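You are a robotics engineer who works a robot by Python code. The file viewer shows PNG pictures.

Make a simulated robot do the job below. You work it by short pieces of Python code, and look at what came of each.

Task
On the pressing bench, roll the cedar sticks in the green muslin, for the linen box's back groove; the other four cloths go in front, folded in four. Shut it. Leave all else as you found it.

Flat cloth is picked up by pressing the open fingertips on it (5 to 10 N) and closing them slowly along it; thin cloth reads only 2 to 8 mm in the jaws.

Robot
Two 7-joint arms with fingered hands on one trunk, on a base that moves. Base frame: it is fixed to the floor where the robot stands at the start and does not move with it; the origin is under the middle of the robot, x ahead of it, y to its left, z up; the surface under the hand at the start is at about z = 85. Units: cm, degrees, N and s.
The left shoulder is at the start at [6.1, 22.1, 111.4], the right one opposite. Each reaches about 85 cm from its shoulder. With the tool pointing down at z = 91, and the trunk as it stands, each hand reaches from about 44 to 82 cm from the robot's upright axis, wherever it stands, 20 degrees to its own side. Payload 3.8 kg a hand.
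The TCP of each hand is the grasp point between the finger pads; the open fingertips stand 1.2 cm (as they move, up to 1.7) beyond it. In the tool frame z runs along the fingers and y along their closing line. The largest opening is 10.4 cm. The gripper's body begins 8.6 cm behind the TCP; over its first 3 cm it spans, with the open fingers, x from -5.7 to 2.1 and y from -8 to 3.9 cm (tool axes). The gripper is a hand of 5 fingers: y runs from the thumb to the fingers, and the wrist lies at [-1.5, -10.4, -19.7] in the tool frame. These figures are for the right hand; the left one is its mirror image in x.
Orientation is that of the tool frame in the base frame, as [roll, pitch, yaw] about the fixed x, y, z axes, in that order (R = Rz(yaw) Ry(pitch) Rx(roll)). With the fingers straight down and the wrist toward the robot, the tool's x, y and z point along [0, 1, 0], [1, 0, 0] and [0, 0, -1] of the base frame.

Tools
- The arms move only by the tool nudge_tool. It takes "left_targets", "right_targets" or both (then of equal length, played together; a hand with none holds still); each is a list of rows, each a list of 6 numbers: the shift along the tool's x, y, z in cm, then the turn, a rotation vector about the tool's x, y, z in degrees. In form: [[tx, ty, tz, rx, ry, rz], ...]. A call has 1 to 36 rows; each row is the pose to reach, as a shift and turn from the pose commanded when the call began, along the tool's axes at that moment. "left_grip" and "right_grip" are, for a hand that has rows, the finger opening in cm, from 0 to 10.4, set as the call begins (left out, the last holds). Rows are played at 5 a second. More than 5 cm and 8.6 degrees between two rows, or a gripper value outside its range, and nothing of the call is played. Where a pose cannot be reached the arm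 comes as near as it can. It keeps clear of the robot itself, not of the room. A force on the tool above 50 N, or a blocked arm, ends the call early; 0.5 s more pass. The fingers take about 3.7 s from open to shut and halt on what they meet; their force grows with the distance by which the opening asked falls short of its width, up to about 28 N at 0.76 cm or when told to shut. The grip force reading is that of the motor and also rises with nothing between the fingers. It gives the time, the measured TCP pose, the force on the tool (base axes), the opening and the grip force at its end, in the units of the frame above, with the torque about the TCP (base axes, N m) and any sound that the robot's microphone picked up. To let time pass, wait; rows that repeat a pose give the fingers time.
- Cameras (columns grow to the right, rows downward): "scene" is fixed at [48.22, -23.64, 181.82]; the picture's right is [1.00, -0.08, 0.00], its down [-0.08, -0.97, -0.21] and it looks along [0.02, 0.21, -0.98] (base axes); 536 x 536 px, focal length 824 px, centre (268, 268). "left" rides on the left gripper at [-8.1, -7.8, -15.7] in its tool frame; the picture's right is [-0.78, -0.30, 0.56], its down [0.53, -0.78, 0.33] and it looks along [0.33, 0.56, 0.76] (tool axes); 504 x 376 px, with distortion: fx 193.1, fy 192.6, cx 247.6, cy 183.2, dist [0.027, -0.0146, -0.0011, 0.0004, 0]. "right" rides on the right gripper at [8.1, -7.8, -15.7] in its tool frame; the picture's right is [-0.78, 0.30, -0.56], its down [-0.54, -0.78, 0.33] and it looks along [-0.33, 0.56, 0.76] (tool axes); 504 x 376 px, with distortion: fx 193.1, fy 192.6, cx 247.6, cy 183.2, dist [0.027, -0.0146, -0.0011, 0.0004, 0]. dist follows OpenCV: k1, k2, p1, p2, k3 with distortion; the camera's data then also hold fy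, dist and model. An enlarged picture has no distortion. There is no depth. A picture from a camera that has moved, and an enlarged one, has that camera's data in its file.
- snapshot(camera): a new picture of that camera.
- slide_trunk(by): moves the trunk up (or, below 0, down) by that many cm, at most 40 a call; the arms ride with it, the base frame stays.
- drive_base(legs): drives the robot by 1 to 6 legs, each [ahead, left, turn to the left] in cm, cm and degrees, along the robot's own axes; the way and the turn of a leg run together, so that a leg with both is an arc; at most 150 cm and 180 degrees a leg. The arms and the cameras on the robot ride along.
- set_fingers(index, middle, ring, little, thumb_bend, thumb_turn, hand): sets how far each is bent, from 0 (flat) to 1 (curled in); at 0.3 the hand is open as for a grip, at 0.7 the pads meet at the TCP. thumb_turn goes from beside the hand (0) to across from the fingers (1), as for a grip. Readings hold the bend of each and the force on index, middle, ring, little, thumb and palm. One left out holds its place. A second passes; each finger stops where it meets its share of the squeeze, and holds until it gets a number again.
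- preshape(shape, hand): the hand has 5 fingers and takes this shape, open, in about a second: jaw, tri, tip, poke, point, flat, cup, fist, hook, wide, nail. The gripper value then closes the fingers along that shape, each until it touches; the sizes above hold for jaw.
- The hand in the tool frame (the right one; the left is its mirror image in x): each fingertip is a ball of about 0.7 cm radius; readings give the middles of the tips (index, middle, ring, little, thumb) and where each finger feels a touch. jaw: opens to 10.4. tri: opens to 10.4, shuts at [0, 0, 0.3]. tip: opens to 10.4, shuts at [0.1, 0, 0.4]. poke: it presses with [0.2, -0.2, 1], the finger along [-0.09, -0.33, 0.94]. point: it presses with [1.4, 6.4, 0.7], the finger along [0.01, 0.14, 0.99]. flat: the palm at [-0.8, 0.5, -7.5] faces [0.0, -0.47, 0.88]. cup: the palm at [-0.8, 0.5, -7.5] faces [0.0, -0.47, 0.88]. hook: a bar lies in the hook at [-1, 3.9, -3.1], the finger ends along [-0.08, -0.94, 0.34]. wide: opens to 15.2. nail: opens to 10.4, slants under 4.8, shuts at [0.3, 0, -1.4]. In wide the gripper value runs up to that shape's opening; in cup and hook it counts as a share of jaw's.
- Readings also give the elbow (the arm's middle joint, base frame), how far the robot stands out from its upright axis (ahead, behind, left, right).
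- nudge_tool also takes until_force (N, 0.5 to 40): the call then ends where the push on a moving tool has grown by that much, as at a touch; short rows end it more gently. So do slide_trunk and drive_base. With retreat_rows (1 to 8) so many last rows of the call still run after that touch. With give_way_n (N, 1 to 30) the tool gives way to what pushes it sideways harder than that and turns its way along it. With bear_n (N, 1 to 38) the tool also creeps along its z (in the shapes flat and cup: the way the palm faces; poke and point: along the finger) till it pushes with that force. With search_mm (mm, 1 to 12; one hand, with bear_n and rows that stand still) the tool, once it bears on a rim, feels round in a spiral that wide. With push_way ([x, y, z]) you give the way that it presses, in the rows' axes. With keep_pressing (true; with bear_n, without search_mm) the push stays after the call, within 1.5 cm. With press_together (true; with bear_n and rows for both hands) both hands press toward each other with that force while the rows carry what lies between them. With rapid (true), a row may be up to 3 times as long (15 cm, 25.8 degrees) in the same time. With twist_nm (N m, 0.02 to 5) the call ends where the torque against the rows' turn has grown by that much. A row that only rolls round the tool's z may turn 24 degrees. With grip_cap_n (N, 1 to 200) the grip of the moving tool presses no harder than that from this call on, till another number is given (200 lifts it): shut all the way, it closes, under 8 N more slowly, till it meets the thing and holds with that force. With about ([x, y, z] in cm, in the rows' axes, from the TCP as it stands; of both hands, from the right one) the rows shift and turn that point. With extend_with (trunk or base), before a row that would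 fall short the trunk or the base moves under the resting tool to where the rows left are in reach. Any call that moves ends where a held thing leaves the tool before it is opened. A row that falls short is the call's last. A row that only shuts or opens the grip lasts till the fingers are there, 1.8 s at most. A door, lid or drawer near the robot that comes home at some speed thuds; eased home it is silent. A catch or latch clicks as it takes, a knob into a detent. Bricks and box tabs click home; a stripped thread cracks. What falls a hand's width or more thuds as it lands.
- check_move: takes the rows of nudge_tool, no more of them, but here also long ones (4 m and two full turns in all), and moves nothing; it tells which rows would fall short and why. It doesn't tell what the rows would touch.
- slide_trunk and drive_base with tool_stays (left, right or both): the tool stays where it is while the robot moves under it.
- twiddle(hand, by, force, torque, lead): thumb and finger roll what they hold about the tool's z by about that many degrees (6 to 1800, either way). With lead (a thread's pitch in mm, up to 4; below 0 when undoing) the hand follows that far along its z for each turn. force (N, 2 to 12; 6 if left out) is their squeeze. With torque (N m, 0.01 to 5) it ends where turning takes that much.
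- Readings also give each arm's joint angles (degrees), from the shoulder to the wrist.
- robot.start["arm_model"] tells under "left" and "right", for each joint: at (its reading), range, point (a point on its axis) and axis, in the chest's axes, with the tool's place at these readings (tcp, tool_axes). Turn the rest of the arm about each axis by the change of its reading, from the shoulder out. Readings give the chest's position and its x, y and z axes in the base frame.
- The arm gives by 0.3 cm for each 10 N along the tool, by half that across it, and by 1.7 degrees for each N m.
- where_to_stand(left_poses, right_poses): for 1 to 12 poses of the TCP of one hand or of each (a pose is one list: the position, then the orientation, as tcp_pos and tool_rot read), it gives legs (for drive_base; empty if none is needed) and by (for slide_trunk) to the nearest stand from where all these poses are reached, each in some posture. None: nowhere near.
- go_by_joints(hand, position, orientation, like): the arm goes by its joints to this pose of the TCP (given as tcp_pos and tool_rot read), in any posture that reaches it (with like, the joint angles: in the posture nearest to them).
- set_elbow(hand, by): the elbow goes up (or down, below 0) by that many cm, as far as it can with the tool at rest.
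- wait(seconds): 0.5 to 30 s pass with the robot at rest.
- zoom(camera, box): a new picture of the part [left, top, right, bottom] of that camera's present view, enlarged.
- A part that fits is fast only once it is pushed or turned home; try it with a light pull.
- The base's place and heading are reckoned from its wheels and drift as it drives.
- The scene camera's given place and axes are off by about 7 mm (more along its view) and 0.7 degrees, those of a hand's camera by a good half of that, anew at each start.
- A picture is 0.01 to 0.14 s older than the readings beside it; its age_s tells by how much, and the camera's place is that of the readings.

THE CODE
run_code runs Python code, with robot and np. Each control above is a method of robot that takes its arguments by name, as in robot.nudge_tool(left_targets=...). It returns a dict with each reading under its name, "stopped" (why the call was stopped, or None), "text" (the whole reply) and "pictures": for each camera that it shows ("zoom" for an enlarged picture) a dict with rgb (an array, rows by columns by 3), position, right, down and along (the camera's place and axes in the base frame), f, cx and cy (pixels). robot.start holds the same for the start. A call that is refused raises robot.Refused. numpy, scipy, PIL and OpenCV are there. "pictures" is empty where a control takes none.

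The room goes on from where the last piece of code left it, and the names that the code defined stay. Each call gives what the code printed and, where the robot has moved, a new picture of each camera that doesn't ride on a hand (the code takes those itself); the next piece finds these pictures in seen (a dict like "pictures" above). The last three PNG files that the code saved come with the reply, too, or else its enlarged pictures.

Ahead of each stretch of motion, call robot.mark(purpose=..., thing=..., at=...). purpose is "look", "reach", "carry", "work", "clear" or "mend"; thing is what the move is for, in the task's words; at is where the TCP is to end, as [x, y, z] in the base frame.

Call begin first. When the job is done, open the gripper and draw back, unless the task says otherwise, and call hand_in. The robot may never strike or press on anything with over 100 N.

Request:
begin()

```text
The code runs in /workdir/runs/start0.
t: 0.0
left_tcp_pos: [48.28, 11.82, 108.08]
left_tool_rot: [-179.6, -0.1, 89.7]
left_contact_force: [0.0, 0.0, 0.0]
left_wrist_torque: [0.0, 0.0, 0.0]
left_finger_gap: 10.36
left_gripper_force: 0.1
left_shape: jaw
left_bend: [0.3, 0.3, 0.3, 0.3, 0.3, 0.97]
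left_finger forces: [0.1, 0.1, 0.0, 0.0, 0.0, 0.0]
left_fingertips: [[-0.57, 5.8, 0.27], [1.17, 5.82, 0.37], [2.78, 6.01, 0.0], [4.37, 5.68, -1.84], [0.02, -5.87, 0.26]]
left_joint angles: [108.8, 48.1, -69.6, 118.5, 73.3, -97.5, 65.7]
left_elbow: [27.29, 42.0, 115.69]
right_tcp_pos: [45.23, -35.56, 103.81]
right_tool_rot: [179.4, 0.1, 90.0]
right_contact_force: [0.0, 0.0, 0.0]
right_wrist_torque: [0.0, 0.0, 0.0]
right_finger_gap: 10.36
right_gripper_force: 0.1
right_shape: jaw
right_bend: [0.3, 0.3, 0.3, 0.3, 0.3, 0.97]
right_finger forces: [0.0, 0.0, 0.1, 0.1, 0.0, 0.0]
right_fingertips: [[0.54, 5.76, 0.36], [-1.16, 5.91, 0.44], [-2.78, 5.93, -0.02], [-4.33, 5.7, -1.93], [-0.04, -5.91, 0.24]]
right_joint angles: [38.7, 109.0, -14.0, 124.4, 93.3, -60.4, 32.6]
right_elbow: [4.41, -49.99, 120.51]
trunk travel left (down, up): [-19.5, 26.1]
robot x, y, heading: [0.04, 0.26, -0.2]
stands out: [56.0, 32.0, 49.0, 58.0]
chest position: [2.18, -0.01, 112.11]
chest axes: [[0.984, 0.0, -0.1783], [0.0, 1.0, 0.0], [0.1783, 0.0, 0.984]]
at 0 s; pictures: scene
```

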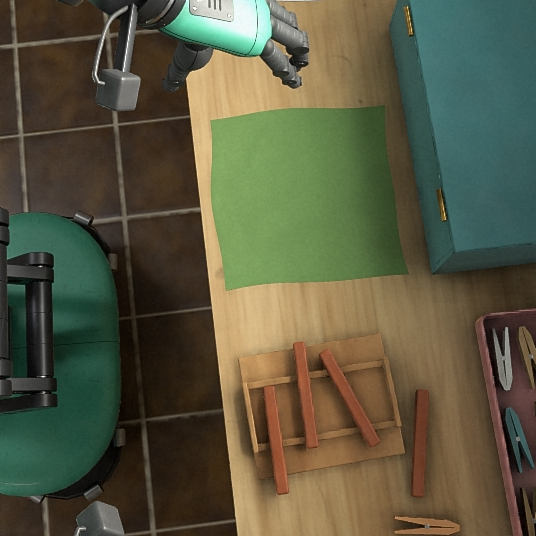

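```python
import numpy as np, cv2
from PIL import Image
print(robot.start.keys())
print(robot.start['arm_model'])
for k,v in robot.start['pictures'].items():
    print(k,{a:b for a,b in v.items() if a!='rgb'})
def save(p,name,scale=1):
    im=Image.fromarray(np.asarray(p['rgb']).astype(np.uint8))
    if scale!=1: im=im.resize((int(im.width*scale),int(im.height*scale)),Image.LANCZOS)
    im.save(name)
L=robot.snapshot(camera='left'); R=robot.snapshot(camera='right')
print(L['text'])
pl=L['pictures']['left']; pr=R['pictures']['right']
print({a:b for a,b in pl.items() if a!='rgb'})
print({a:b for a,b in pr.items() if a!='rgb'})
save(pl,'l.png',2); save(pr,'r.png',2); save(robot.start['pictures']['scene'],'s.png',2)
```

```text
dict_keys(['stopped', 'text', 't', 'left_tcp_pos', 'left_tool_rot', 'left_contact_force', 'left_wrist_torque', 'left_finger_gap', 'left_gripper_force', 'left_shape', 'left_bend', 'left_finger forces', 'left_fingertips', 'left_joint angles', 'left_elbow', 'right_tcp_pos', 'right_tool_rot', 'right_contact_force', 'right_wrist_torque', 'right_finger_gap', 'right_gripper_force', 'right_shape', 'right_bend', 'right_finger forces', 'right_fingertips', 'right_joint angles', 'right_elbow', 'trunk travel left (down, up)', 'robot x, y, heading', 'stands out', 'chest position', 'chest axes', 'pictures', 'arm_model'])
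{'left': {'at': [108.85, 48.1, -69.63, 118.52, 73.28, -97.51, 65.7], 'range': [[-66.0, 170.0], [-23.0, 147.0], [-147.0, 147.0], [2.0, 144.0], [-164.0, 164.0], [-115.0, 115.0], [-172.0, 172.0]], 'point': [[3.97, 15.21, 0.02], [3.97, 22.12, 0.02], [9.51, 28.64, 1.91], [24.05, 42.0, 7.97], [28.35, 33.54, 13.35], [32.35, 13.35, 21.92], [36.37, 13.34, 18.17]], 'axis': [[0.0, -1.0, 0.0], [-0.3232, 0.0, 0.9463], [-0.632, -0.7443, -0.2159], [0.5482, -0.2326, -0.8034], [-0.1795, 0.9055, -0.3846], [-0.6246, -0.4069, -0.6666], [-0.73, 0.0011, 0.6834]], 'slides': [False, False, False, False, False, False, False], 'tcp': [46.02, 11.84, 4.28], 'tool_axes': [[0.0043, 1.0, 0.0029], [0.9851, -0.0047, 0.1718], [0.1718, 0.0021, -0.9851]]}, 'right': {'at': [38.75, 108.96, -14.03, 124.36, 93.29, -60.4, 32.58], 'range': [[-66.0, 170.0], [-23.0, 147.0], [-147.0, 147.0], [2.0, 144.0], [-164.0, 164.0], [-115.0, 115.0], [-172.0, 172.0]], 'point': [[3.97, -15.2, 0.02], [3.97, -22.1, 0.02], [2.19, -30.39, 2.24], [0.69, -49.95, 8.69], [10.7, -47.48, 12.24], [29.83, -37.02, 16.94], [33.91, -37.03, 13.25]], 'axis': [[0.0, -1.0, 0.0], [-0.7797, 0.0, -0.6261], [-0.2035, -0.9457, 0.2534], [-0.3854, 0.3153, 0.8672], [0.8578, 0.4688, 0.2108], [0.3616, -0.8419, 0.4006], [0.7413, -0.0009, -0.6712]], 'slides': [False, False, False, False, False, False, False], 'tcp': [43.8, -35.55, -0.47], 'tool_axes': [[-0.0003, 1.0, -0.0017], [0.9822, 0.0006, 0.1881], [0.1881, -0.0016, -0.9822]]}}
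scene {'position': array([ 48.22, -23.64, 181.82]), 'right': array([ 0.9967, -0.0807,  0.    ]), 'down': array([-0.079 , -0.975 , -0.2076]), 'along': array([ 0.0168,  0.2069, -0.9782]), 'f': 823.9, 'cx': 268.0, 'cy': 268.0, 'age_s': 0.117}
right {'position': array([ 37.28, -27.37, 119.53]), 'right': array([ 0.2908, -0.7767,  0.5587]), 'down': array([-0.7737, -0.5344, -0.3401]), 'along': array([ 0.5627, -0.3334, -0.7564]), 'f': 193.1, 'cx': 247.6, 'cy': 183.2, 'fy': 192.6, 'dist': array([ 0.027 , -0.0146, -0.0011,  0.0004,  0.    ]), 'model': 'radial', 'age_s': 0.111}
left {'position': array([ 40.58,   3.76, 123.83]), 'right': array([-0.3044, -0.772 , -0.558 ]), 'down': array([-0.7764,  0.5404, -0.3241]), 'along': array([ 0.5518,  0.3346, -0.7639]), 'f': 193.1, 'cx': 247.6, 'cy': 183.2, 'fy': 192.6, 'dist': array([ 0.027 , -0.0146, -0.0011,  0.0004,  0.    ]), 'model': 'radial', 'age_s': 0.132}
taken
{'position': array([ 40.58,   3.76, 123.83]), 'right': array([-0.3044, -0.772 , -0.558 ]), 'down': array([-0.7764,  0.5404, -0.3241]), 'along': array([ 0.5518,  0.3346, -0.7639]), 'f': 193.1, 'cx': 247.6, 'cy': 183.2, 'fy': 192.6, 'dist': array([ 0.027 , -0.0146, -0.0011,  0.0004,  0.    ]), 'model': 'radial', 'age_s': 0.132}
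{'position': array([ 37.28, -27.37, 119.53]), 'right': array([ 0.2908, -0.7767,  0.5587]), 'down': array([-0.7737, -0.5344, -0.3401]), 'along': array([ 0.5627, -0.3334, -0.7564]), 'f': 193.1, 'cx': 247.6, 'cy': 183.2, 'fy': 192.6, 'dist': array([ 0.027 , -0.0146, -0.0011,  0.0004,  0.    ]), 'model': 'radial', 'age_s': 0.111}
at 0 s; pictures: l.png, r.png, s.png
```

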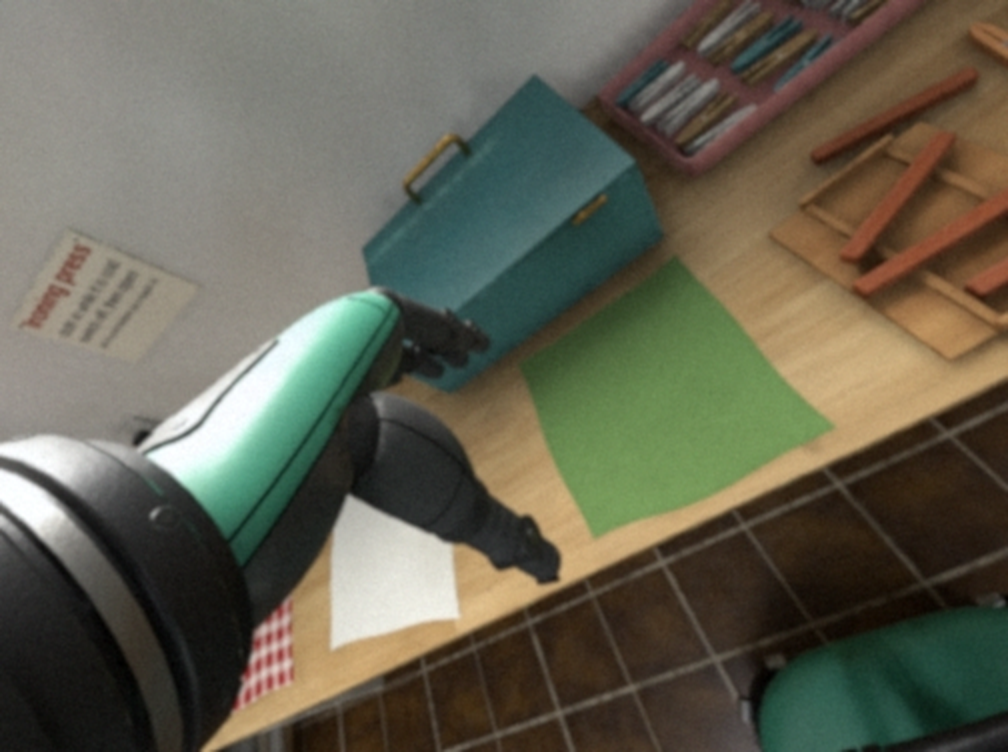

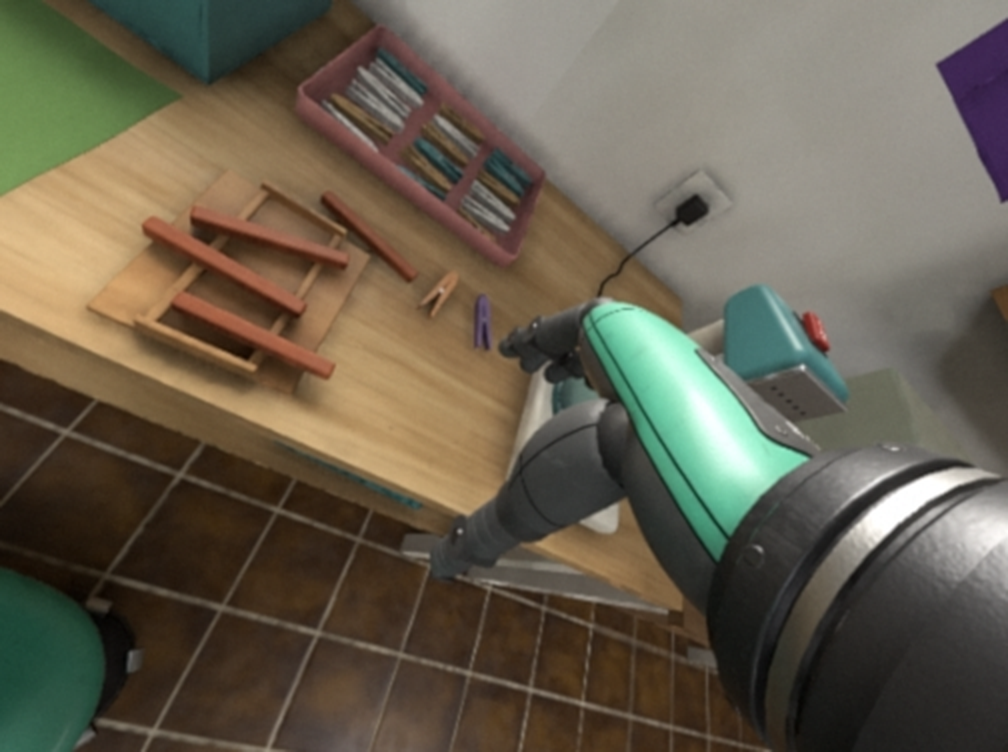

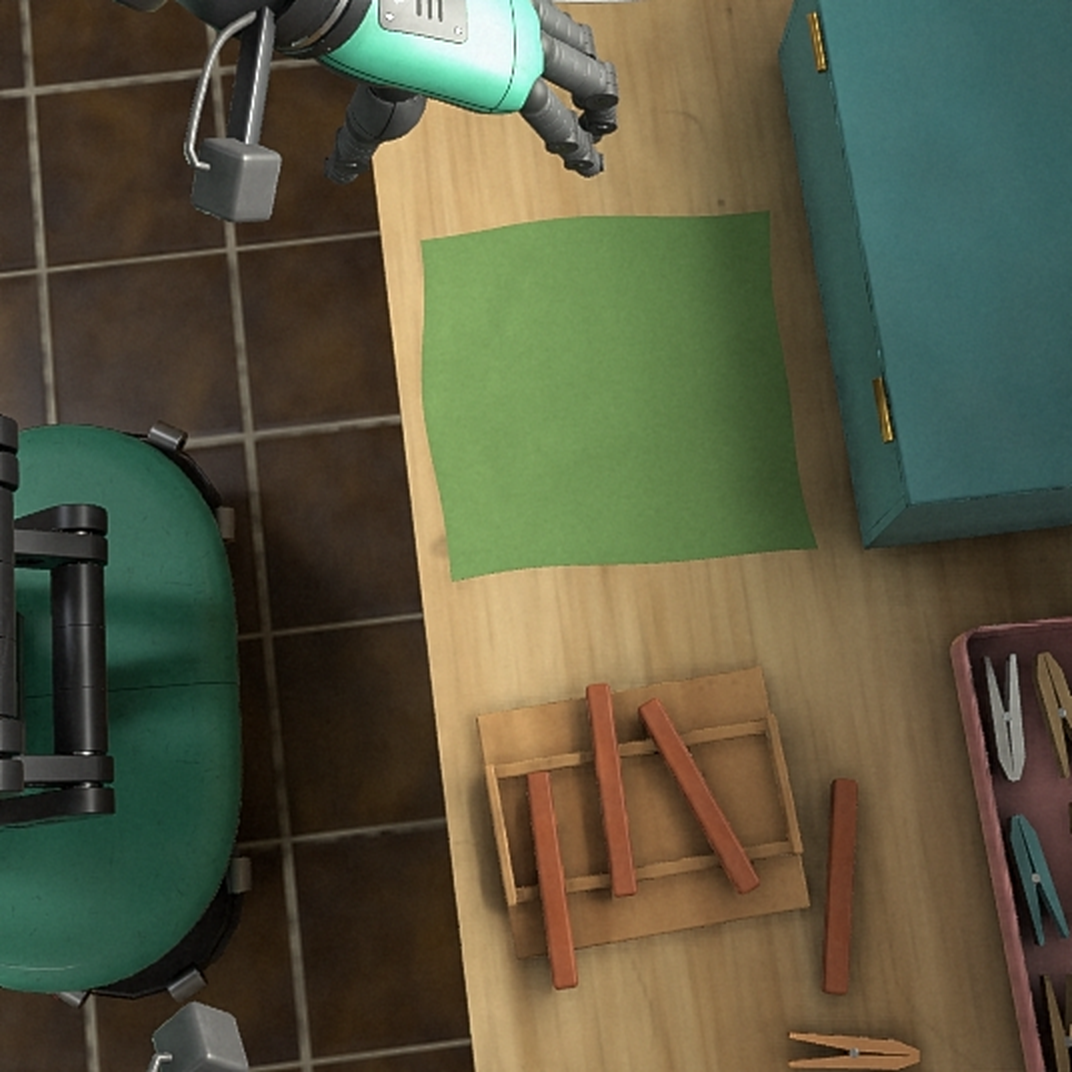

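```python
z1=robot.zoom(camera='left',box=[160,20,350,210])['pictures']['zoom']; save(z1,'z1.png',2)
z2=robot.zoom(camera='left',box=[0,100,120,200])['pictures']['zoom']; save(z2,'z2.png',2)
z3=robot.zoom(camera='scene',box=[360,0,536,290])['pictures']['zoom']; save(z3,'z3.png',2)
print(z1['rgb'].shape,{a:b for a,b in z1.items() if a!='rgb'})
```

```text
(376, 504, 3) {'position': array([ 40.58,   3.76, 123.83]), 'right': array([-0.3044, -0.772 , -0.558 ]), 'down': array([-0.7764,  0.5404, -0.3241]), 'along': array([ 0.5518,  0.3346, -0.7639]), 'f': 386.3, 'cx': 237.5, 'cy': 322.5, 'age_s': 0.132}
at 0 s; pictures: z1.png, z2.png, z3.png
```

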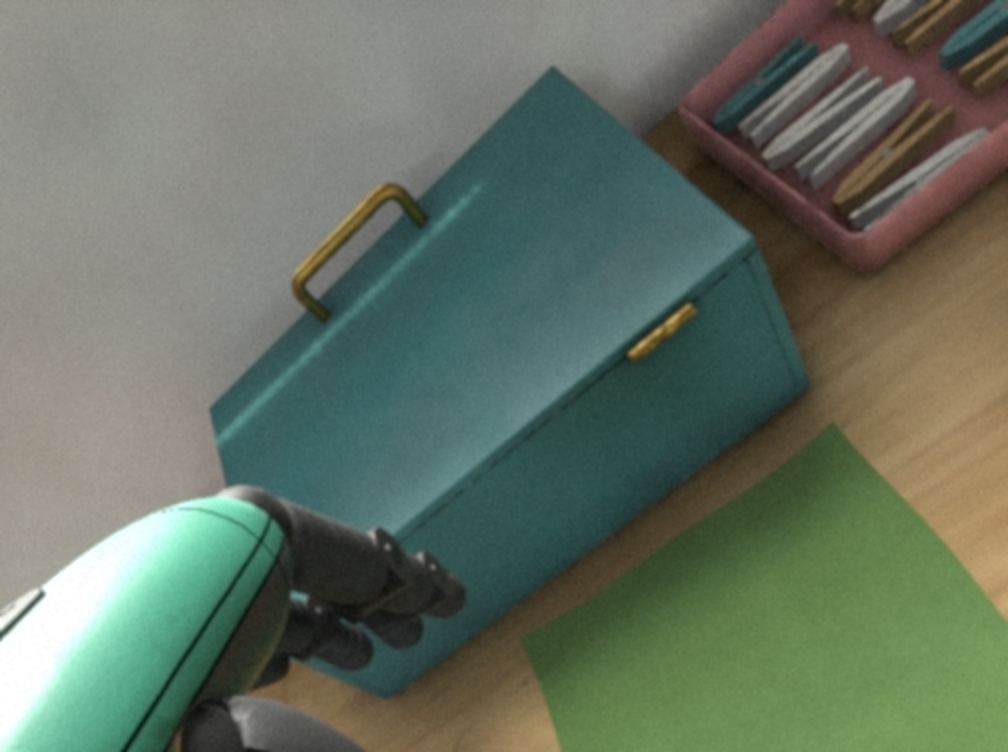

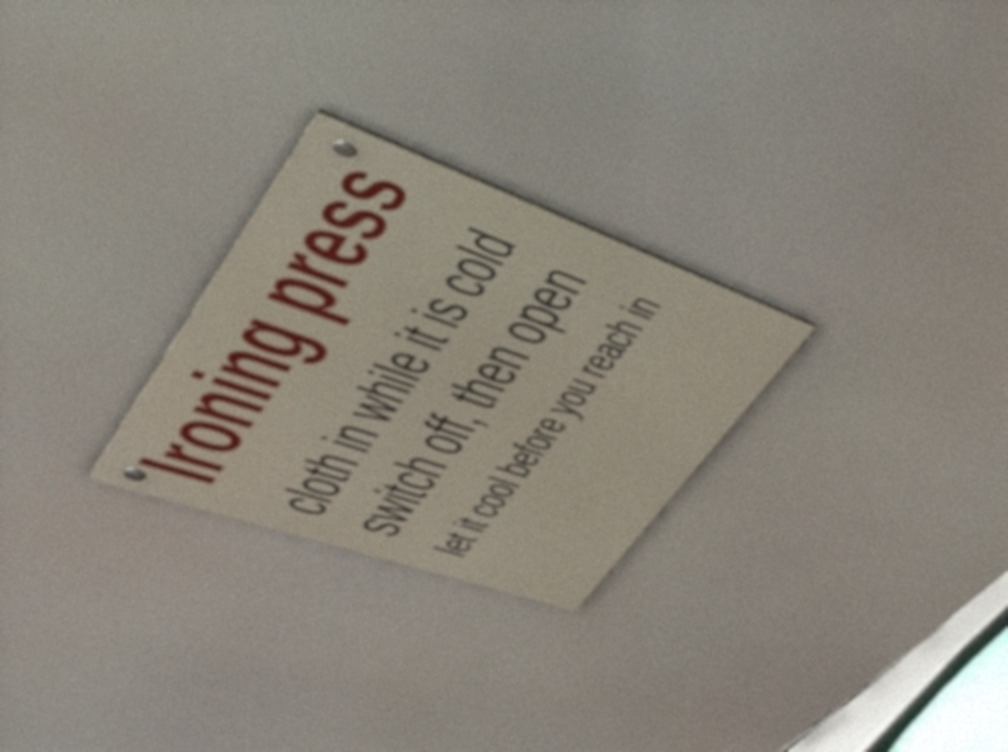

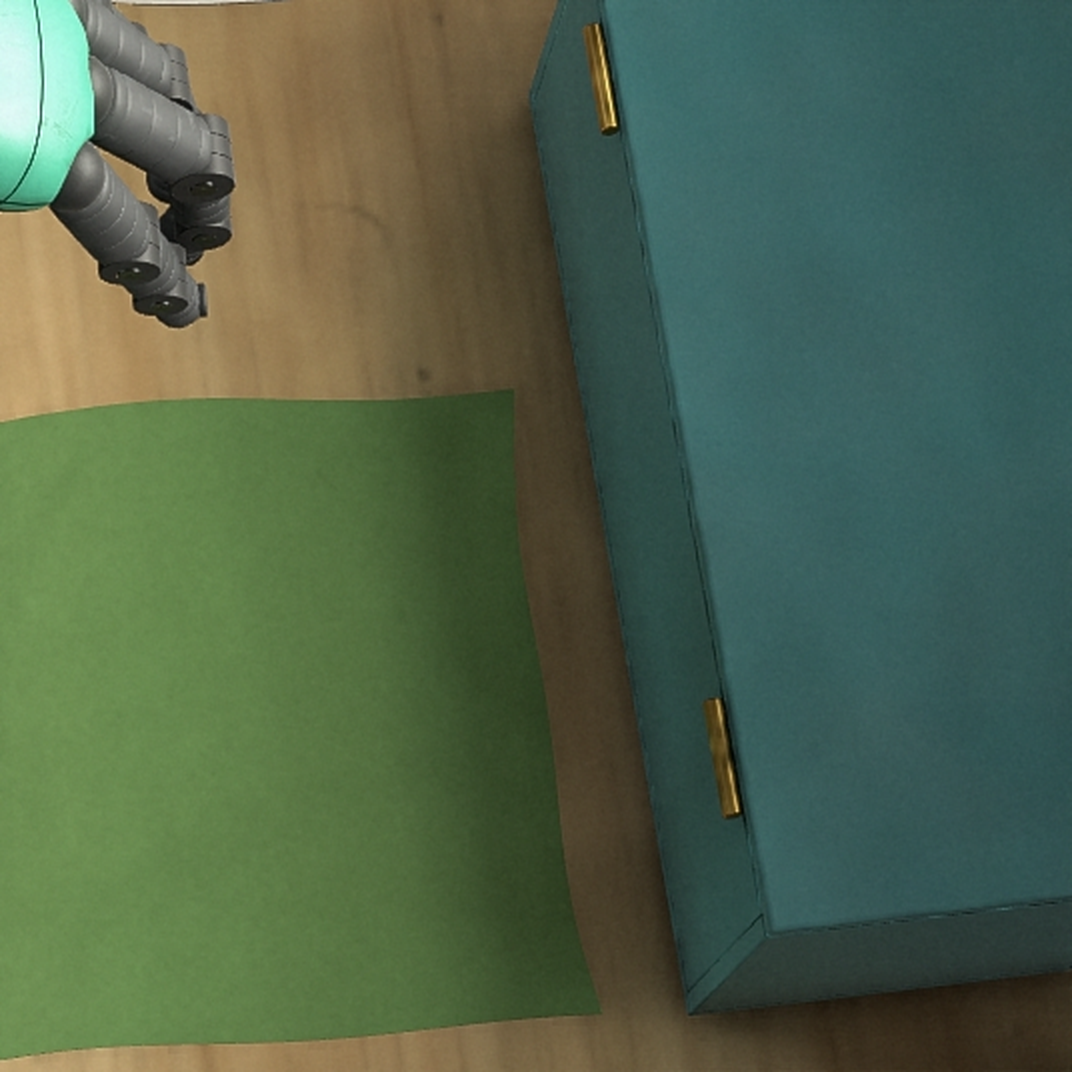

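```python
from scipy.spatial.transform import Rotation as Rot
def ray(p,u,v):
    fx=p['f']; fy=p.get('fy',fx)
    if p.get('dist') is not None and 'dist' in p:
        K=np.array([[fx,0,p['cx']],[0,fy,p['cy']],[0,0,1.]])
        x,y=cv2.undistortPoints(np.array([[[u,v]]],float),K,np.asarray(p['dist'],float)).ravel()
    else:
        x=(u-p['cx'])/fx; y=(v-p['cy'])/fy
    d=x*np.asarray(p['right'])+y*np.asarray(p['down'])+np.asarray(p['along'])
    return np.asarray(p['position'],float),d/np.linalg.norm(d)
def onz(p,u,v,z=85.0):
    o,d=ray(p,u,v); return o+d*(z-o[2])/d[2]
def tri(*obs):
    A=np.zeros((3,3)); b=np.zeros(3); rs=[ray(*o) for o in obs]
    for o,d in rs:
        M=np.eye(3)-np.outer(d,d); A+=M; b+=M@o
    X=np.linalg.solve(A,b)
    return X.round(2),[round(float(np.linalg.norm(np.cross(X-o,d))),2) for o,d in rs]
def proj(p,X):
    X=np.asarray(X,float); D=X-np.asarray(p['position'])
    zc=D@np.asarray(p['along']); x=D@np.asarray(p['right'])/zc; y=D@np.asarray(p['down'])/zc
    bad=zc<=0.1
    if 'dist' in p and p['dist'] is not None:
        k1,k2,p1,p2,k3=p['dist']; r2=x*x+y*y
        bad=bad|(r2>3.5)
        s=1+k1*r2+k2*r2*r2+k3*r2**3
        x,y=x*s+2*p1*x*y+p2*(r2+2*x*x), y*s+p1*(r2+2*y*y)+2*p2*x*y
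    u=p['f']*x+p['cx']; v=p.get('fy',p['f'])*y+p['cy']
    return np.where(bad,-1e4,u),np.where(bad,-1e4,v)
def ortho(p,xr,yr,z=85.0,s=10,grid=10,name=None):
    # picture: up = +x, left = +y
    xs=np.arange(xr[1],xr[0],-1/s); ys=np.arange(yr[1],yr[0],-1/s)
    Y,X=np.meshgrid(ys,xs); P=np.stack([X,Y,np.full_like(X,z)],-1)
    u,v=proj(p,P)
    im=cv2.remap(np.ascontiguousarray(p['rgb']).astype(np.uint8),u.astype(np.float32),v.astype(np.float32),cv2.INTER_CUBIC)
    if grid:
        ov=im.copy()
        for x in np.arange(np.ceil(xr[0]/grid)*grid,xr[1]+.01,grid):
            r=int(round((xr[1]-x)*s)); cv2.line(ov,(0,r),(im.shape[1],r),(0,255,255),1)
        for y in np.arange(np.ceil(yr[0]/grid)*grid,yr[1]+.01,grid):
            c=int(round((yr[1]-y)*s)); cv2.line(ov,(c,0),(c,im.shape[0]),(0,255,255),1)
        im=cv2.addWeighted(ov,0.3,im,0.7,0)
        for x in np.arange(np.ceil(xr[0]/grid)*grid,xr[1]+.01,grid):
            r=int(round((xr[1]-x)*s)); cv2.putText(im,'%g'%x,(2,r-2),0,0.45,(255,255,0),1)
        for y in np.arange(np.ceil(yr[0]/grid)*grid,yr[1]+.01,grid):
            c=int(round((yr[1]-y)*s)); cv2.putText(im,'%g'%y,(c+2,14),0,0.45,(255,255,0),1)
    if name: Image.fromarray(im).save(name)
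    return im
ps=robot.start['pictures']['scene']
np.set_printoptions(precision=2,suppress=True)
# muslin corners
print('muslin',tri((ps,408.5,274),(pl,337.5,128.5),(pr,91,48.5)),tri((ps,385,105.5),(pl,260,182.5)),tri((ps,211,120),(pl,297.5,268.5)),tri((ps,226,290.5),(pl,417,213)))
print('box near right bottom',tri((ps,432.5,274),(z1,404,192),(pr,104,41)))
print('box near right top',tri((ps,453,252),(z1,377,119)))
print('box near left bottom',tri((ps,389.5,27),(z1,193,348)))
print('hinge',tri((ps,444,220),(z1,347,155)),tri((ps,439.5,189),(z1,315,178)))
for z in (95,97,99,101,103):
    print(z,onz(z1,276,33,z),onz(z1,105,204,z),onz(z1,377,119,z))
ortho(pl,(25,105),(-60,110),s=6,name='o1.png'); ortho(pr,(25,105),(-130,20),s=6,name='o2.png'); ortho(ps,(30,85),(-40,35),s=12,grid=5,name='o3.png')
```

```text
muslin (array([67.05, -4.36, 85.08]), [0.98, 0.86, 0.67]) (array([66.24, 16.88, 85.24]), [0.53, 0.53]) (array([44.69, 15.44, 88.88]), [0.77, 0.77]) (array([45.28, -4.63, 82.11]), [0.79, 0.79])
box near right bottom (array([69.75, -4.78, 85.88]), [0.96, 0.86, 0.65])
box near right top (array([69.94, -4.75, 95.91]), [0.65, 0.65])
box near left bottom (array([67.34, 26.17, 87.72]), [0.51, 0.51])
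hinge (array([69.51, -1.03, 95.22]), [0.56, 0.56]) (array([69.32,  2.42, 95.66]), [0.58, 0.58])
95 [95.74 -3.61 95.  ] [95.08 30.19 95.  ] [71.45 -4.54 95.  ]
97 [91.92 -3.09 97.  ] [91.3  28.35 97.  ] [69.31 -3.97 97.  ]
99 [88.09 -2.58 99.  ] [87.52 26.52 99.  ] [67.17 -3.39 99.  ]
101 [ 84.26  -2.07 101.  ] [ 83.74  24.69 101.  ] [ 65.02  -2.81 101.  ]
103 [ 80.44  -1.56 103.  ] [ 79.96  22.85 103.  ] [ 62.88  -2.24 103.  ]
at 0 s; pictures: o1.png, o2.png, o3.png
```

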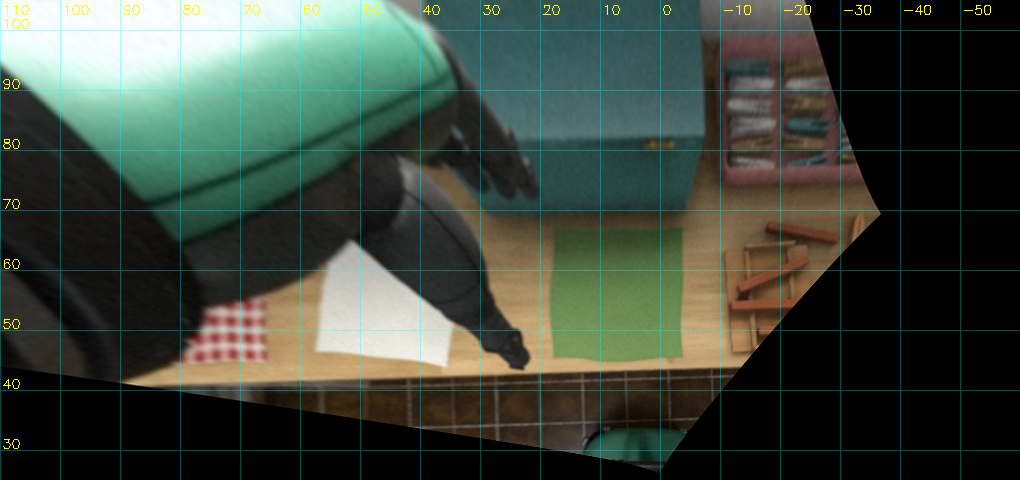

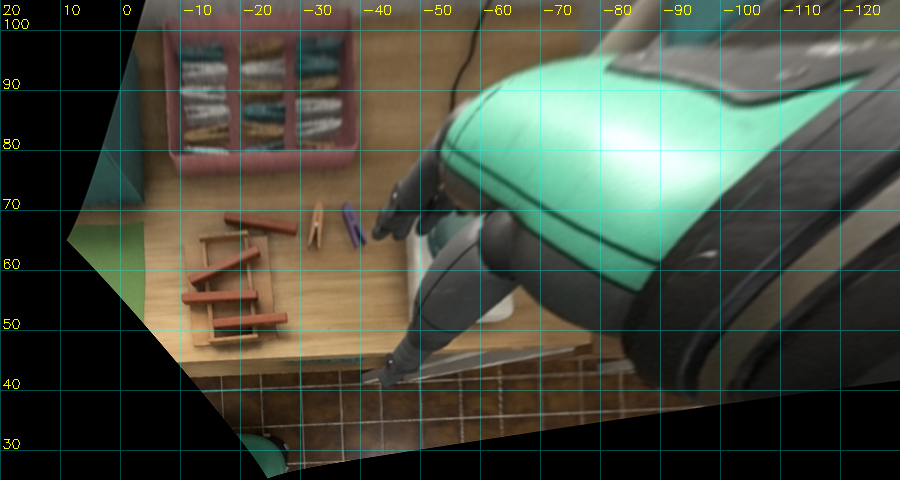

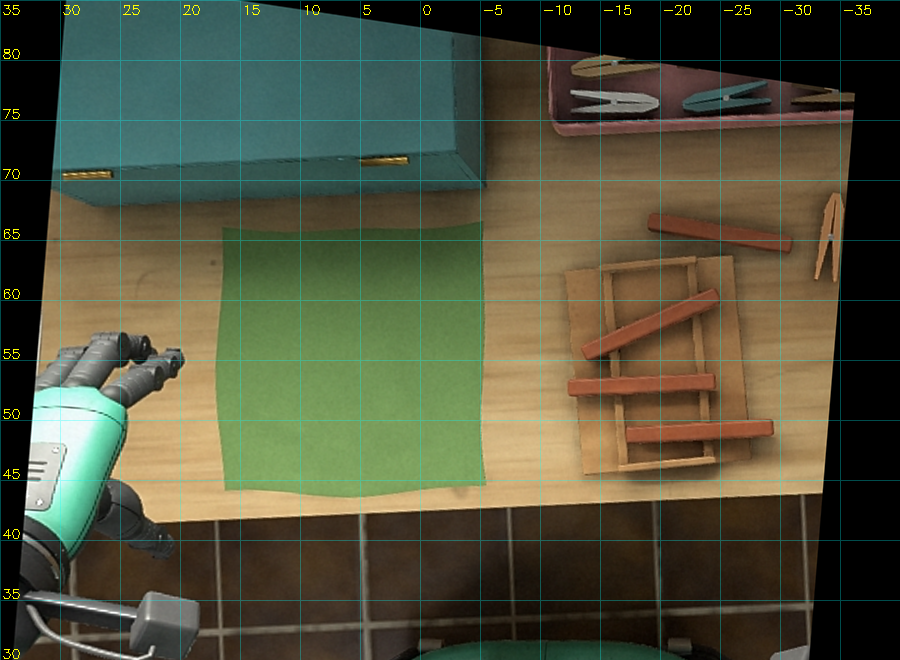

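```python
z1=robot.zoom(camera='right',box=[120,130,340,300])['pictures']['zoom']; save(z1,'z1.png',2)
z2=robot.zoom(camera='right',box=[290,60,504,260])['pictures']['zoom']; save(z2,'z2.png',2)
z3=robot.zoom(camera='left',box=[60,230,260,376])['pictures']['zoom']; save(z3,'z3.png',2)
```

```text
at 0 s; pictures: z1.png, z2.png, z3.png
```

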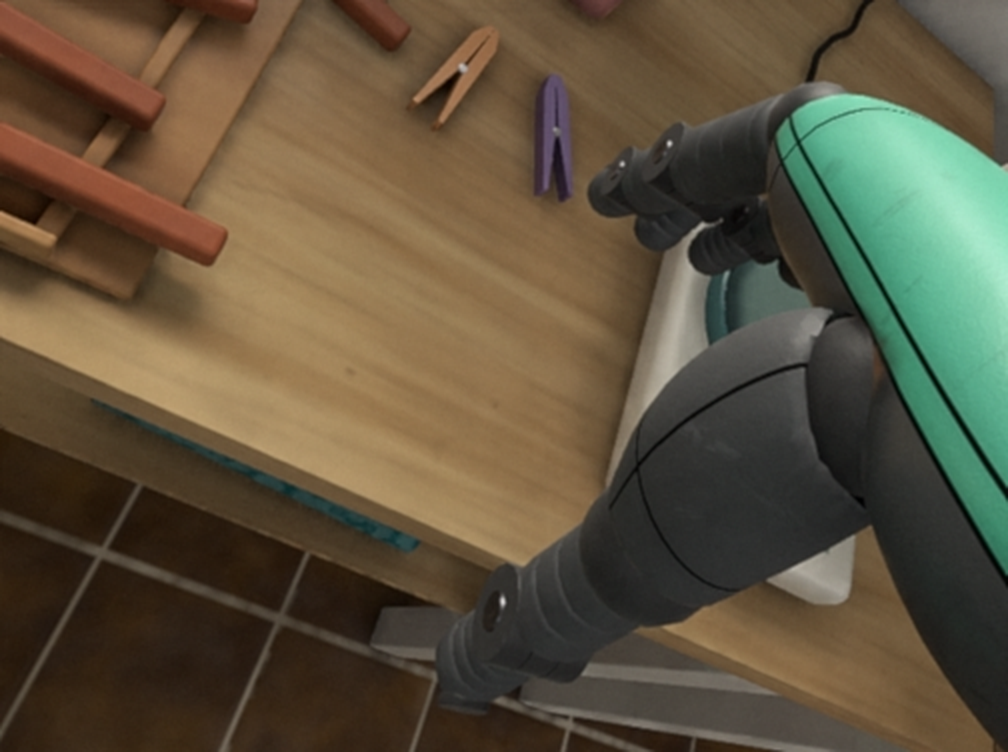

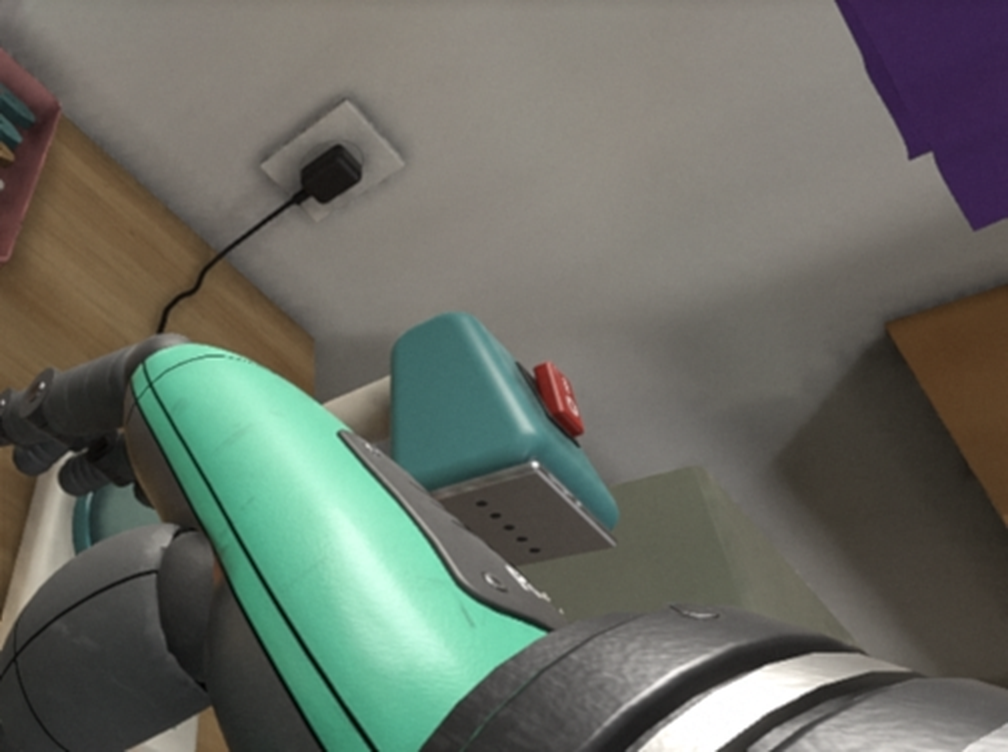

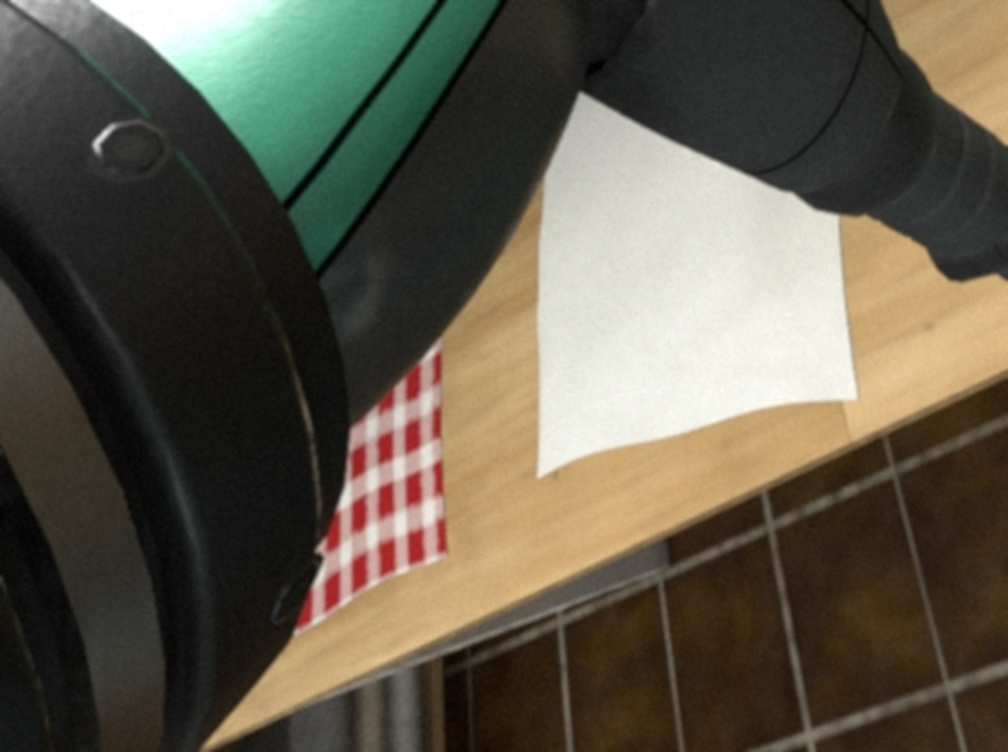

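```python
zs=robot.zoom(camera='scene',box=[225,310,450,535])['pictures']['zoom']; save(zs,'z1.png',2)
zr=robot.zoom(camera='right',box=[35,70,225,210])['pictures']['zoom']; save(zr,'z2.png',2)
zl=robot.zoom(camera='left',box=[370,20,504,190])['pictures']['zoom']; save(zl,'z3.png',2)
```

```text
at 0 s; pictures: z1.png, z2.png, z3.png
```

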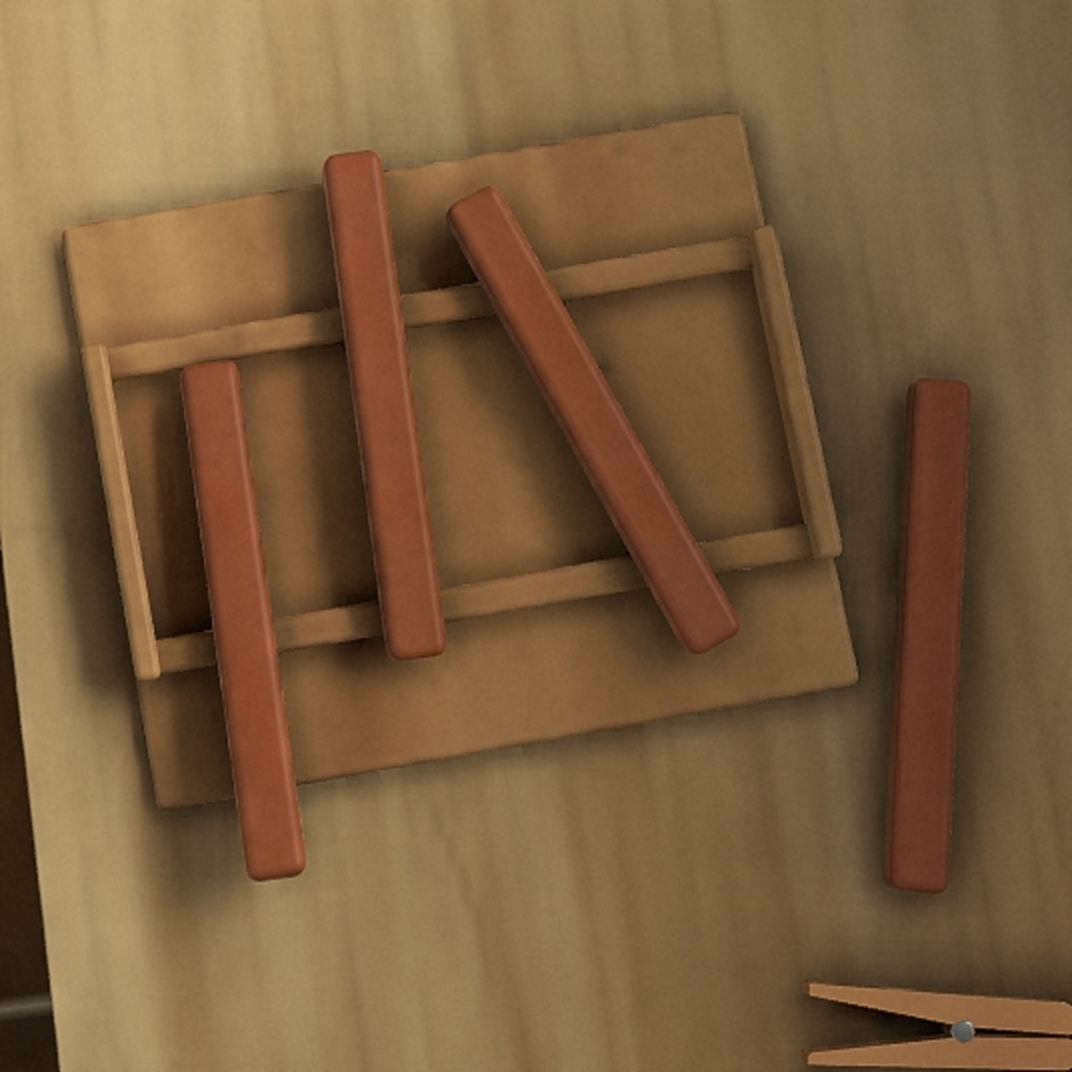

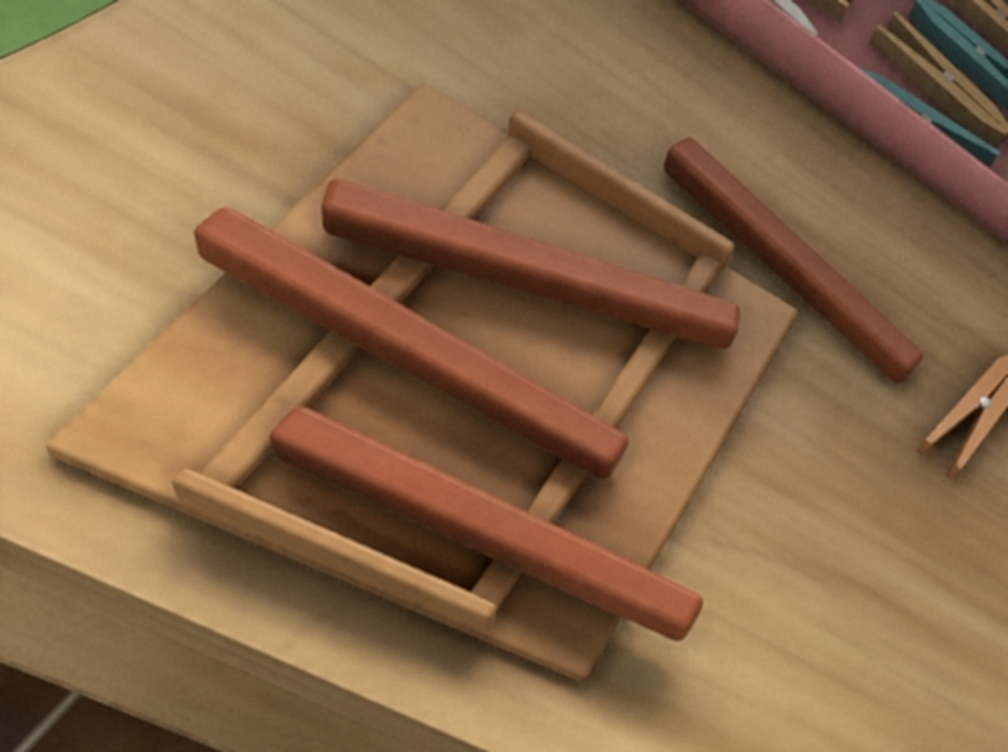

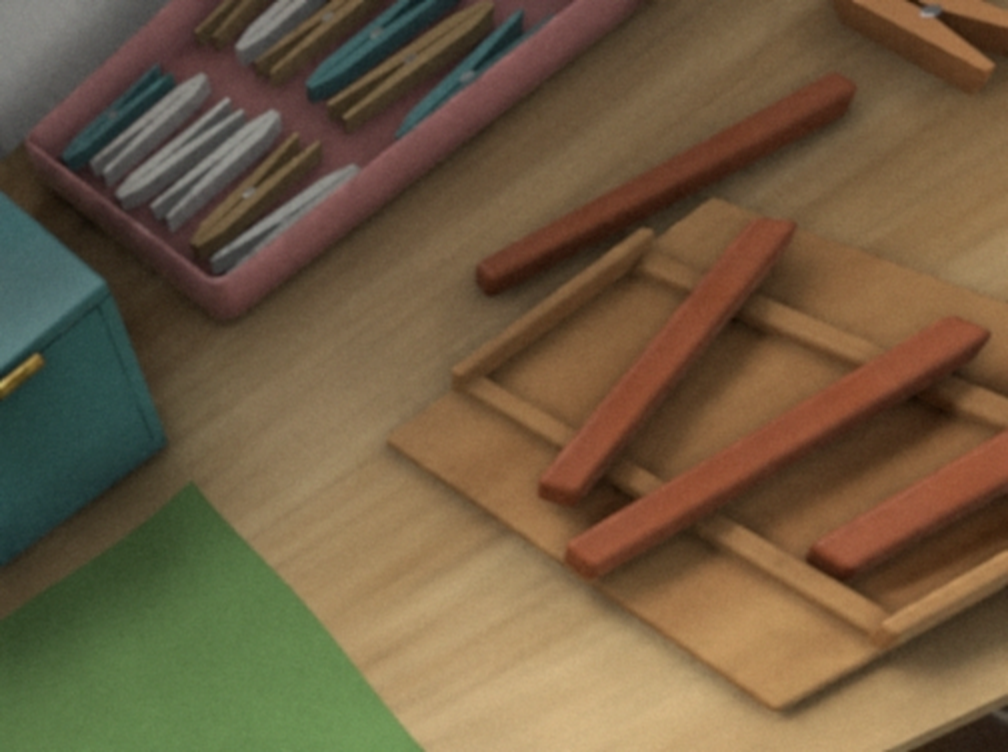

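```python
from scipy.spatial.transform import Slerp
S={'last':robot.start}
R0=Rot.from_euler('xyz',[180,0,90],degrees=True)
def Rd(phi=0,pitch=0,roll=0):
    # phi: yaw to the left; pitch>0: fingers point forward (along tool y); roll about tool y
    return Rot.from_euler('z',phi,degrees=True)*R0*Rot.from_euler('x',-pitch,degrees=True)*Rot.from_euler('y',roll,degrees=True)
def pose(h):
    r=S['last']; return np.array(r[h+'_tcp_pos'],float),Rot.from_euler('xyz',r[h+'_tool_rot'],degrees=True)
def upd(r,show=True,hands=('left','right')):
    if 'left_tcp_pos' in r or 'right_tcp_pos' in r:
        d=dict(S['last']); d.update(r); S['last']=d
    if show:
        print('t',r.get('t'),'stopped:',r.get('stopped'))
        for h in hands:
            if h+'_tcp_pos' in r:
                print(' ',h,np.array(r[h+'_tcp_pos']),np.array(r[h+'_tool_rot']),'F',np.array(r[h+'_contact_force']),'gap',r[h+'_finger_gap'],'gf',r[h+'_gripper_force'],'ff',r.get(h+'_finger forces'))
        known=('t:','left_','right_','trunk travel','robot x','stands out','chest ')
        for l in r['text'].split('\n'):
            if l.strip() and not l.startswith(known): print('  >>',l)
    return r
def dense(start,wps,blend=3.0):
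    P=[np.array(start[0],float)]+[np.array(w[0],float) for w in wps]; Q=[start[1]]+[w[1] for w in wps]
    n=len(P)
    L=[max(np.linalg.norm(P[i+1]-P[i]),np.degrees((Q[i].inv()*Q[i+1]).magnitude())*0.3,1e-3) for i in range(n-1)]
    def lin(i,t): return P[i]+(P[i+1]-P[i])*t, Q[i]*Rot.from_rotvec((Q[i].inv()*Q[i+1]).as_rotvec()*t)
    def mix(a,b,t): return a[0]+(b[0]-a[0])*t, a[1]*Rot.from_rotvec((a[1].inv()*b[1]).as_rotvec()*t)
    b=[0]+[min(blend,L[i-1]*0.5,L[i]*0.5) for i in range(1,n-1)]+[0]
    out=[]
    for i in range(n-1):
        t0=b[i]/L[i]; t1=1-b[i+1]/L[i]
        for t in np.linspace(t0,t1,max(2,int(L[i]*(t1-t0)*2)+2)): out.append(lin(i,t))
        if i<n-2 and b[i+1]>0:
            A=lin(i,t1); C=(P[i+1],Q[i+1]); B=lin(i+1,b[i+1]/L[i+1])
            for t in np.linspace(0,1,12)[1:-1]: out.append(mix(mix(A,C,t),mix(C,B,t),t))
    return out
def sample(D,v=4.0,w=7.5,n=None,ease=True):
    c=np.array([0]+[max(np.linalg.norm(D[i+1][0]-D[i][0])/v,np.degrees((D[i].__getitem__(1).inv()*D[i+1][1]).magnitude())/w,1e-6) for i in range(len(D)-1)]).cumsum()
    T=c[-1]
    if n is None: n=max(1,int(np.ceil(T+(1.2 if ease and T>1 else 0))))
    wt=np.ones(n)
    if ease and n>=3: wt[0]=0.5; wt[-1]=0.4
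    if ease and n>=8: wt[-2]=0.8
    s=wt.cumsum()/wt.sum()*T
    out=[]
    for x in s:
        i=min(max(np.searchsorted(c,x)-1,0),len(D)-2); t=min(1,(x-c[i])/(c[i+1]-c[i]))
        a,b=D[i],D[i+1]
        out.append((a[0]+(b[0]-a[0])*t,a[1]*Rot.from_rotvec((a[1].inv()*b[1]).as_rotvec()*t)))
    return out
def torows(start,poses):
    p0,q0=start
    return [list(map(float,np.r_[q0.inv().apply(p-p0),np.degrees((q0.inv()*q).as_rotvec())])) for p,q in poses]
def plan(paths,v=4.0,w=7.5,blend=3.0,hold=0,ease=True):
    D={h:dense(pose(h),wp,blend) for h,wp in paths.items()}
    n=max(len(sample(d,v,w,ease=ease)) for d in D.values())
    out={h:sample(d,v,w,n,ease) for h,d in D.items()}
    for h in out: out[h]+= [out[h][-1]]*hold
    return out
def go(left=None,right=None,v=4.0,w=7.5,blend=3.0,hold=0,ease=True,show=True,check=False,**kw):
    paths={h:p for h,p in (('left',left),('right',right)) if p is not None}
    PL=plan(paths,v,w,blend,hold,ease); n=len(next(iter(PL.values())))
    if check:
        idx=np.unique(np.linspace(0,n-1,min(n,36)).round().astype(int))
        r=robot.check_move(**{h+'_targets':torows(pose(h),[PL[h][i] for i in idx]) for h in PL}); print(n,'rows:',r['text']); return r
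    for i in range(0,n,36):
        r=robot.nudge_tool(**{h+'_targets':torows(pose(h),PL[h][i:i+36]) for h in PL},**kw)
        upd(r,show,tuple(PL))
        if r['stopped']: break
    return r
def snap(c,name=None,scale=2):
    p=robot.snapshot(camera=c)['pictures'][c]
    if name: save(p,name,scale)
    return p
def zoom(c,box,name=None,scale=2):
    p=robot.zoom(camera=c,box=[int(round(b)) for b in box])['pictures']['zoom']
    if name: save(p,name,scale)
    return p
print(Rd(0,20).apply([0,0,1]),Rd(0,0,20).apply([0,0,1]))
go(left=[([46,33,120],Rd(55,10))],check=True)
```

```text
[ 0.34 -0.   -0.94] [ 0.    0.34 -0.94]
9 rows: every row is in reach
left fingertips at the last pose, as now bent (base frame): [[49.7, 37.4, 120.8], [48.4, 38.5, 120.7], [47.0, 39.5, 121.1], [45.4, 39.8, 122.9], [42.6, 28.3, 118.8]]
at 0 s; pictures: scene
```

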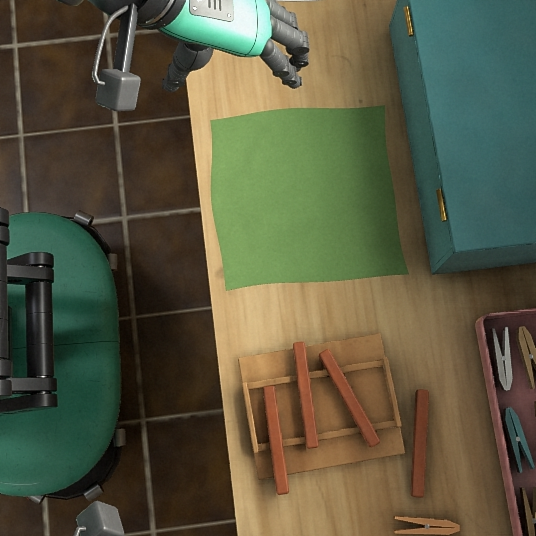

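```python
robot.mark(purpose='look',thing='the other four cloths and the linen box',at=[48,36,120])
r=go(left=[([48,36,120],Rd(60,10))])
print(r['left_joint angles'],r['left_elbow'],r['pictures'].keys())
pl2=snap('left','l.png')
ortho(pl2,(25,110),(0,200),s=5,name='o1.png')
```

```text
t 2.5 stopped: None
  left [ 47.94  36.04 119.91] [169.9   0.2 150.3] F [0.3 0.2 0. ] gap 10.36 gf 0.1 ff [0.1, 0.0, 0.0, 0.0, 0.1, 0.1]
  >> left joints allow a turn about the tool's z of: [160.0, -40.0]
[155.5, 58.2, -110.9, 104.5, 73.5, -115.0, 87.0] [17.08, 45.51, 125.3] dict_keys([])
at 2 s; pictures: scene, l.png, o1.png
```

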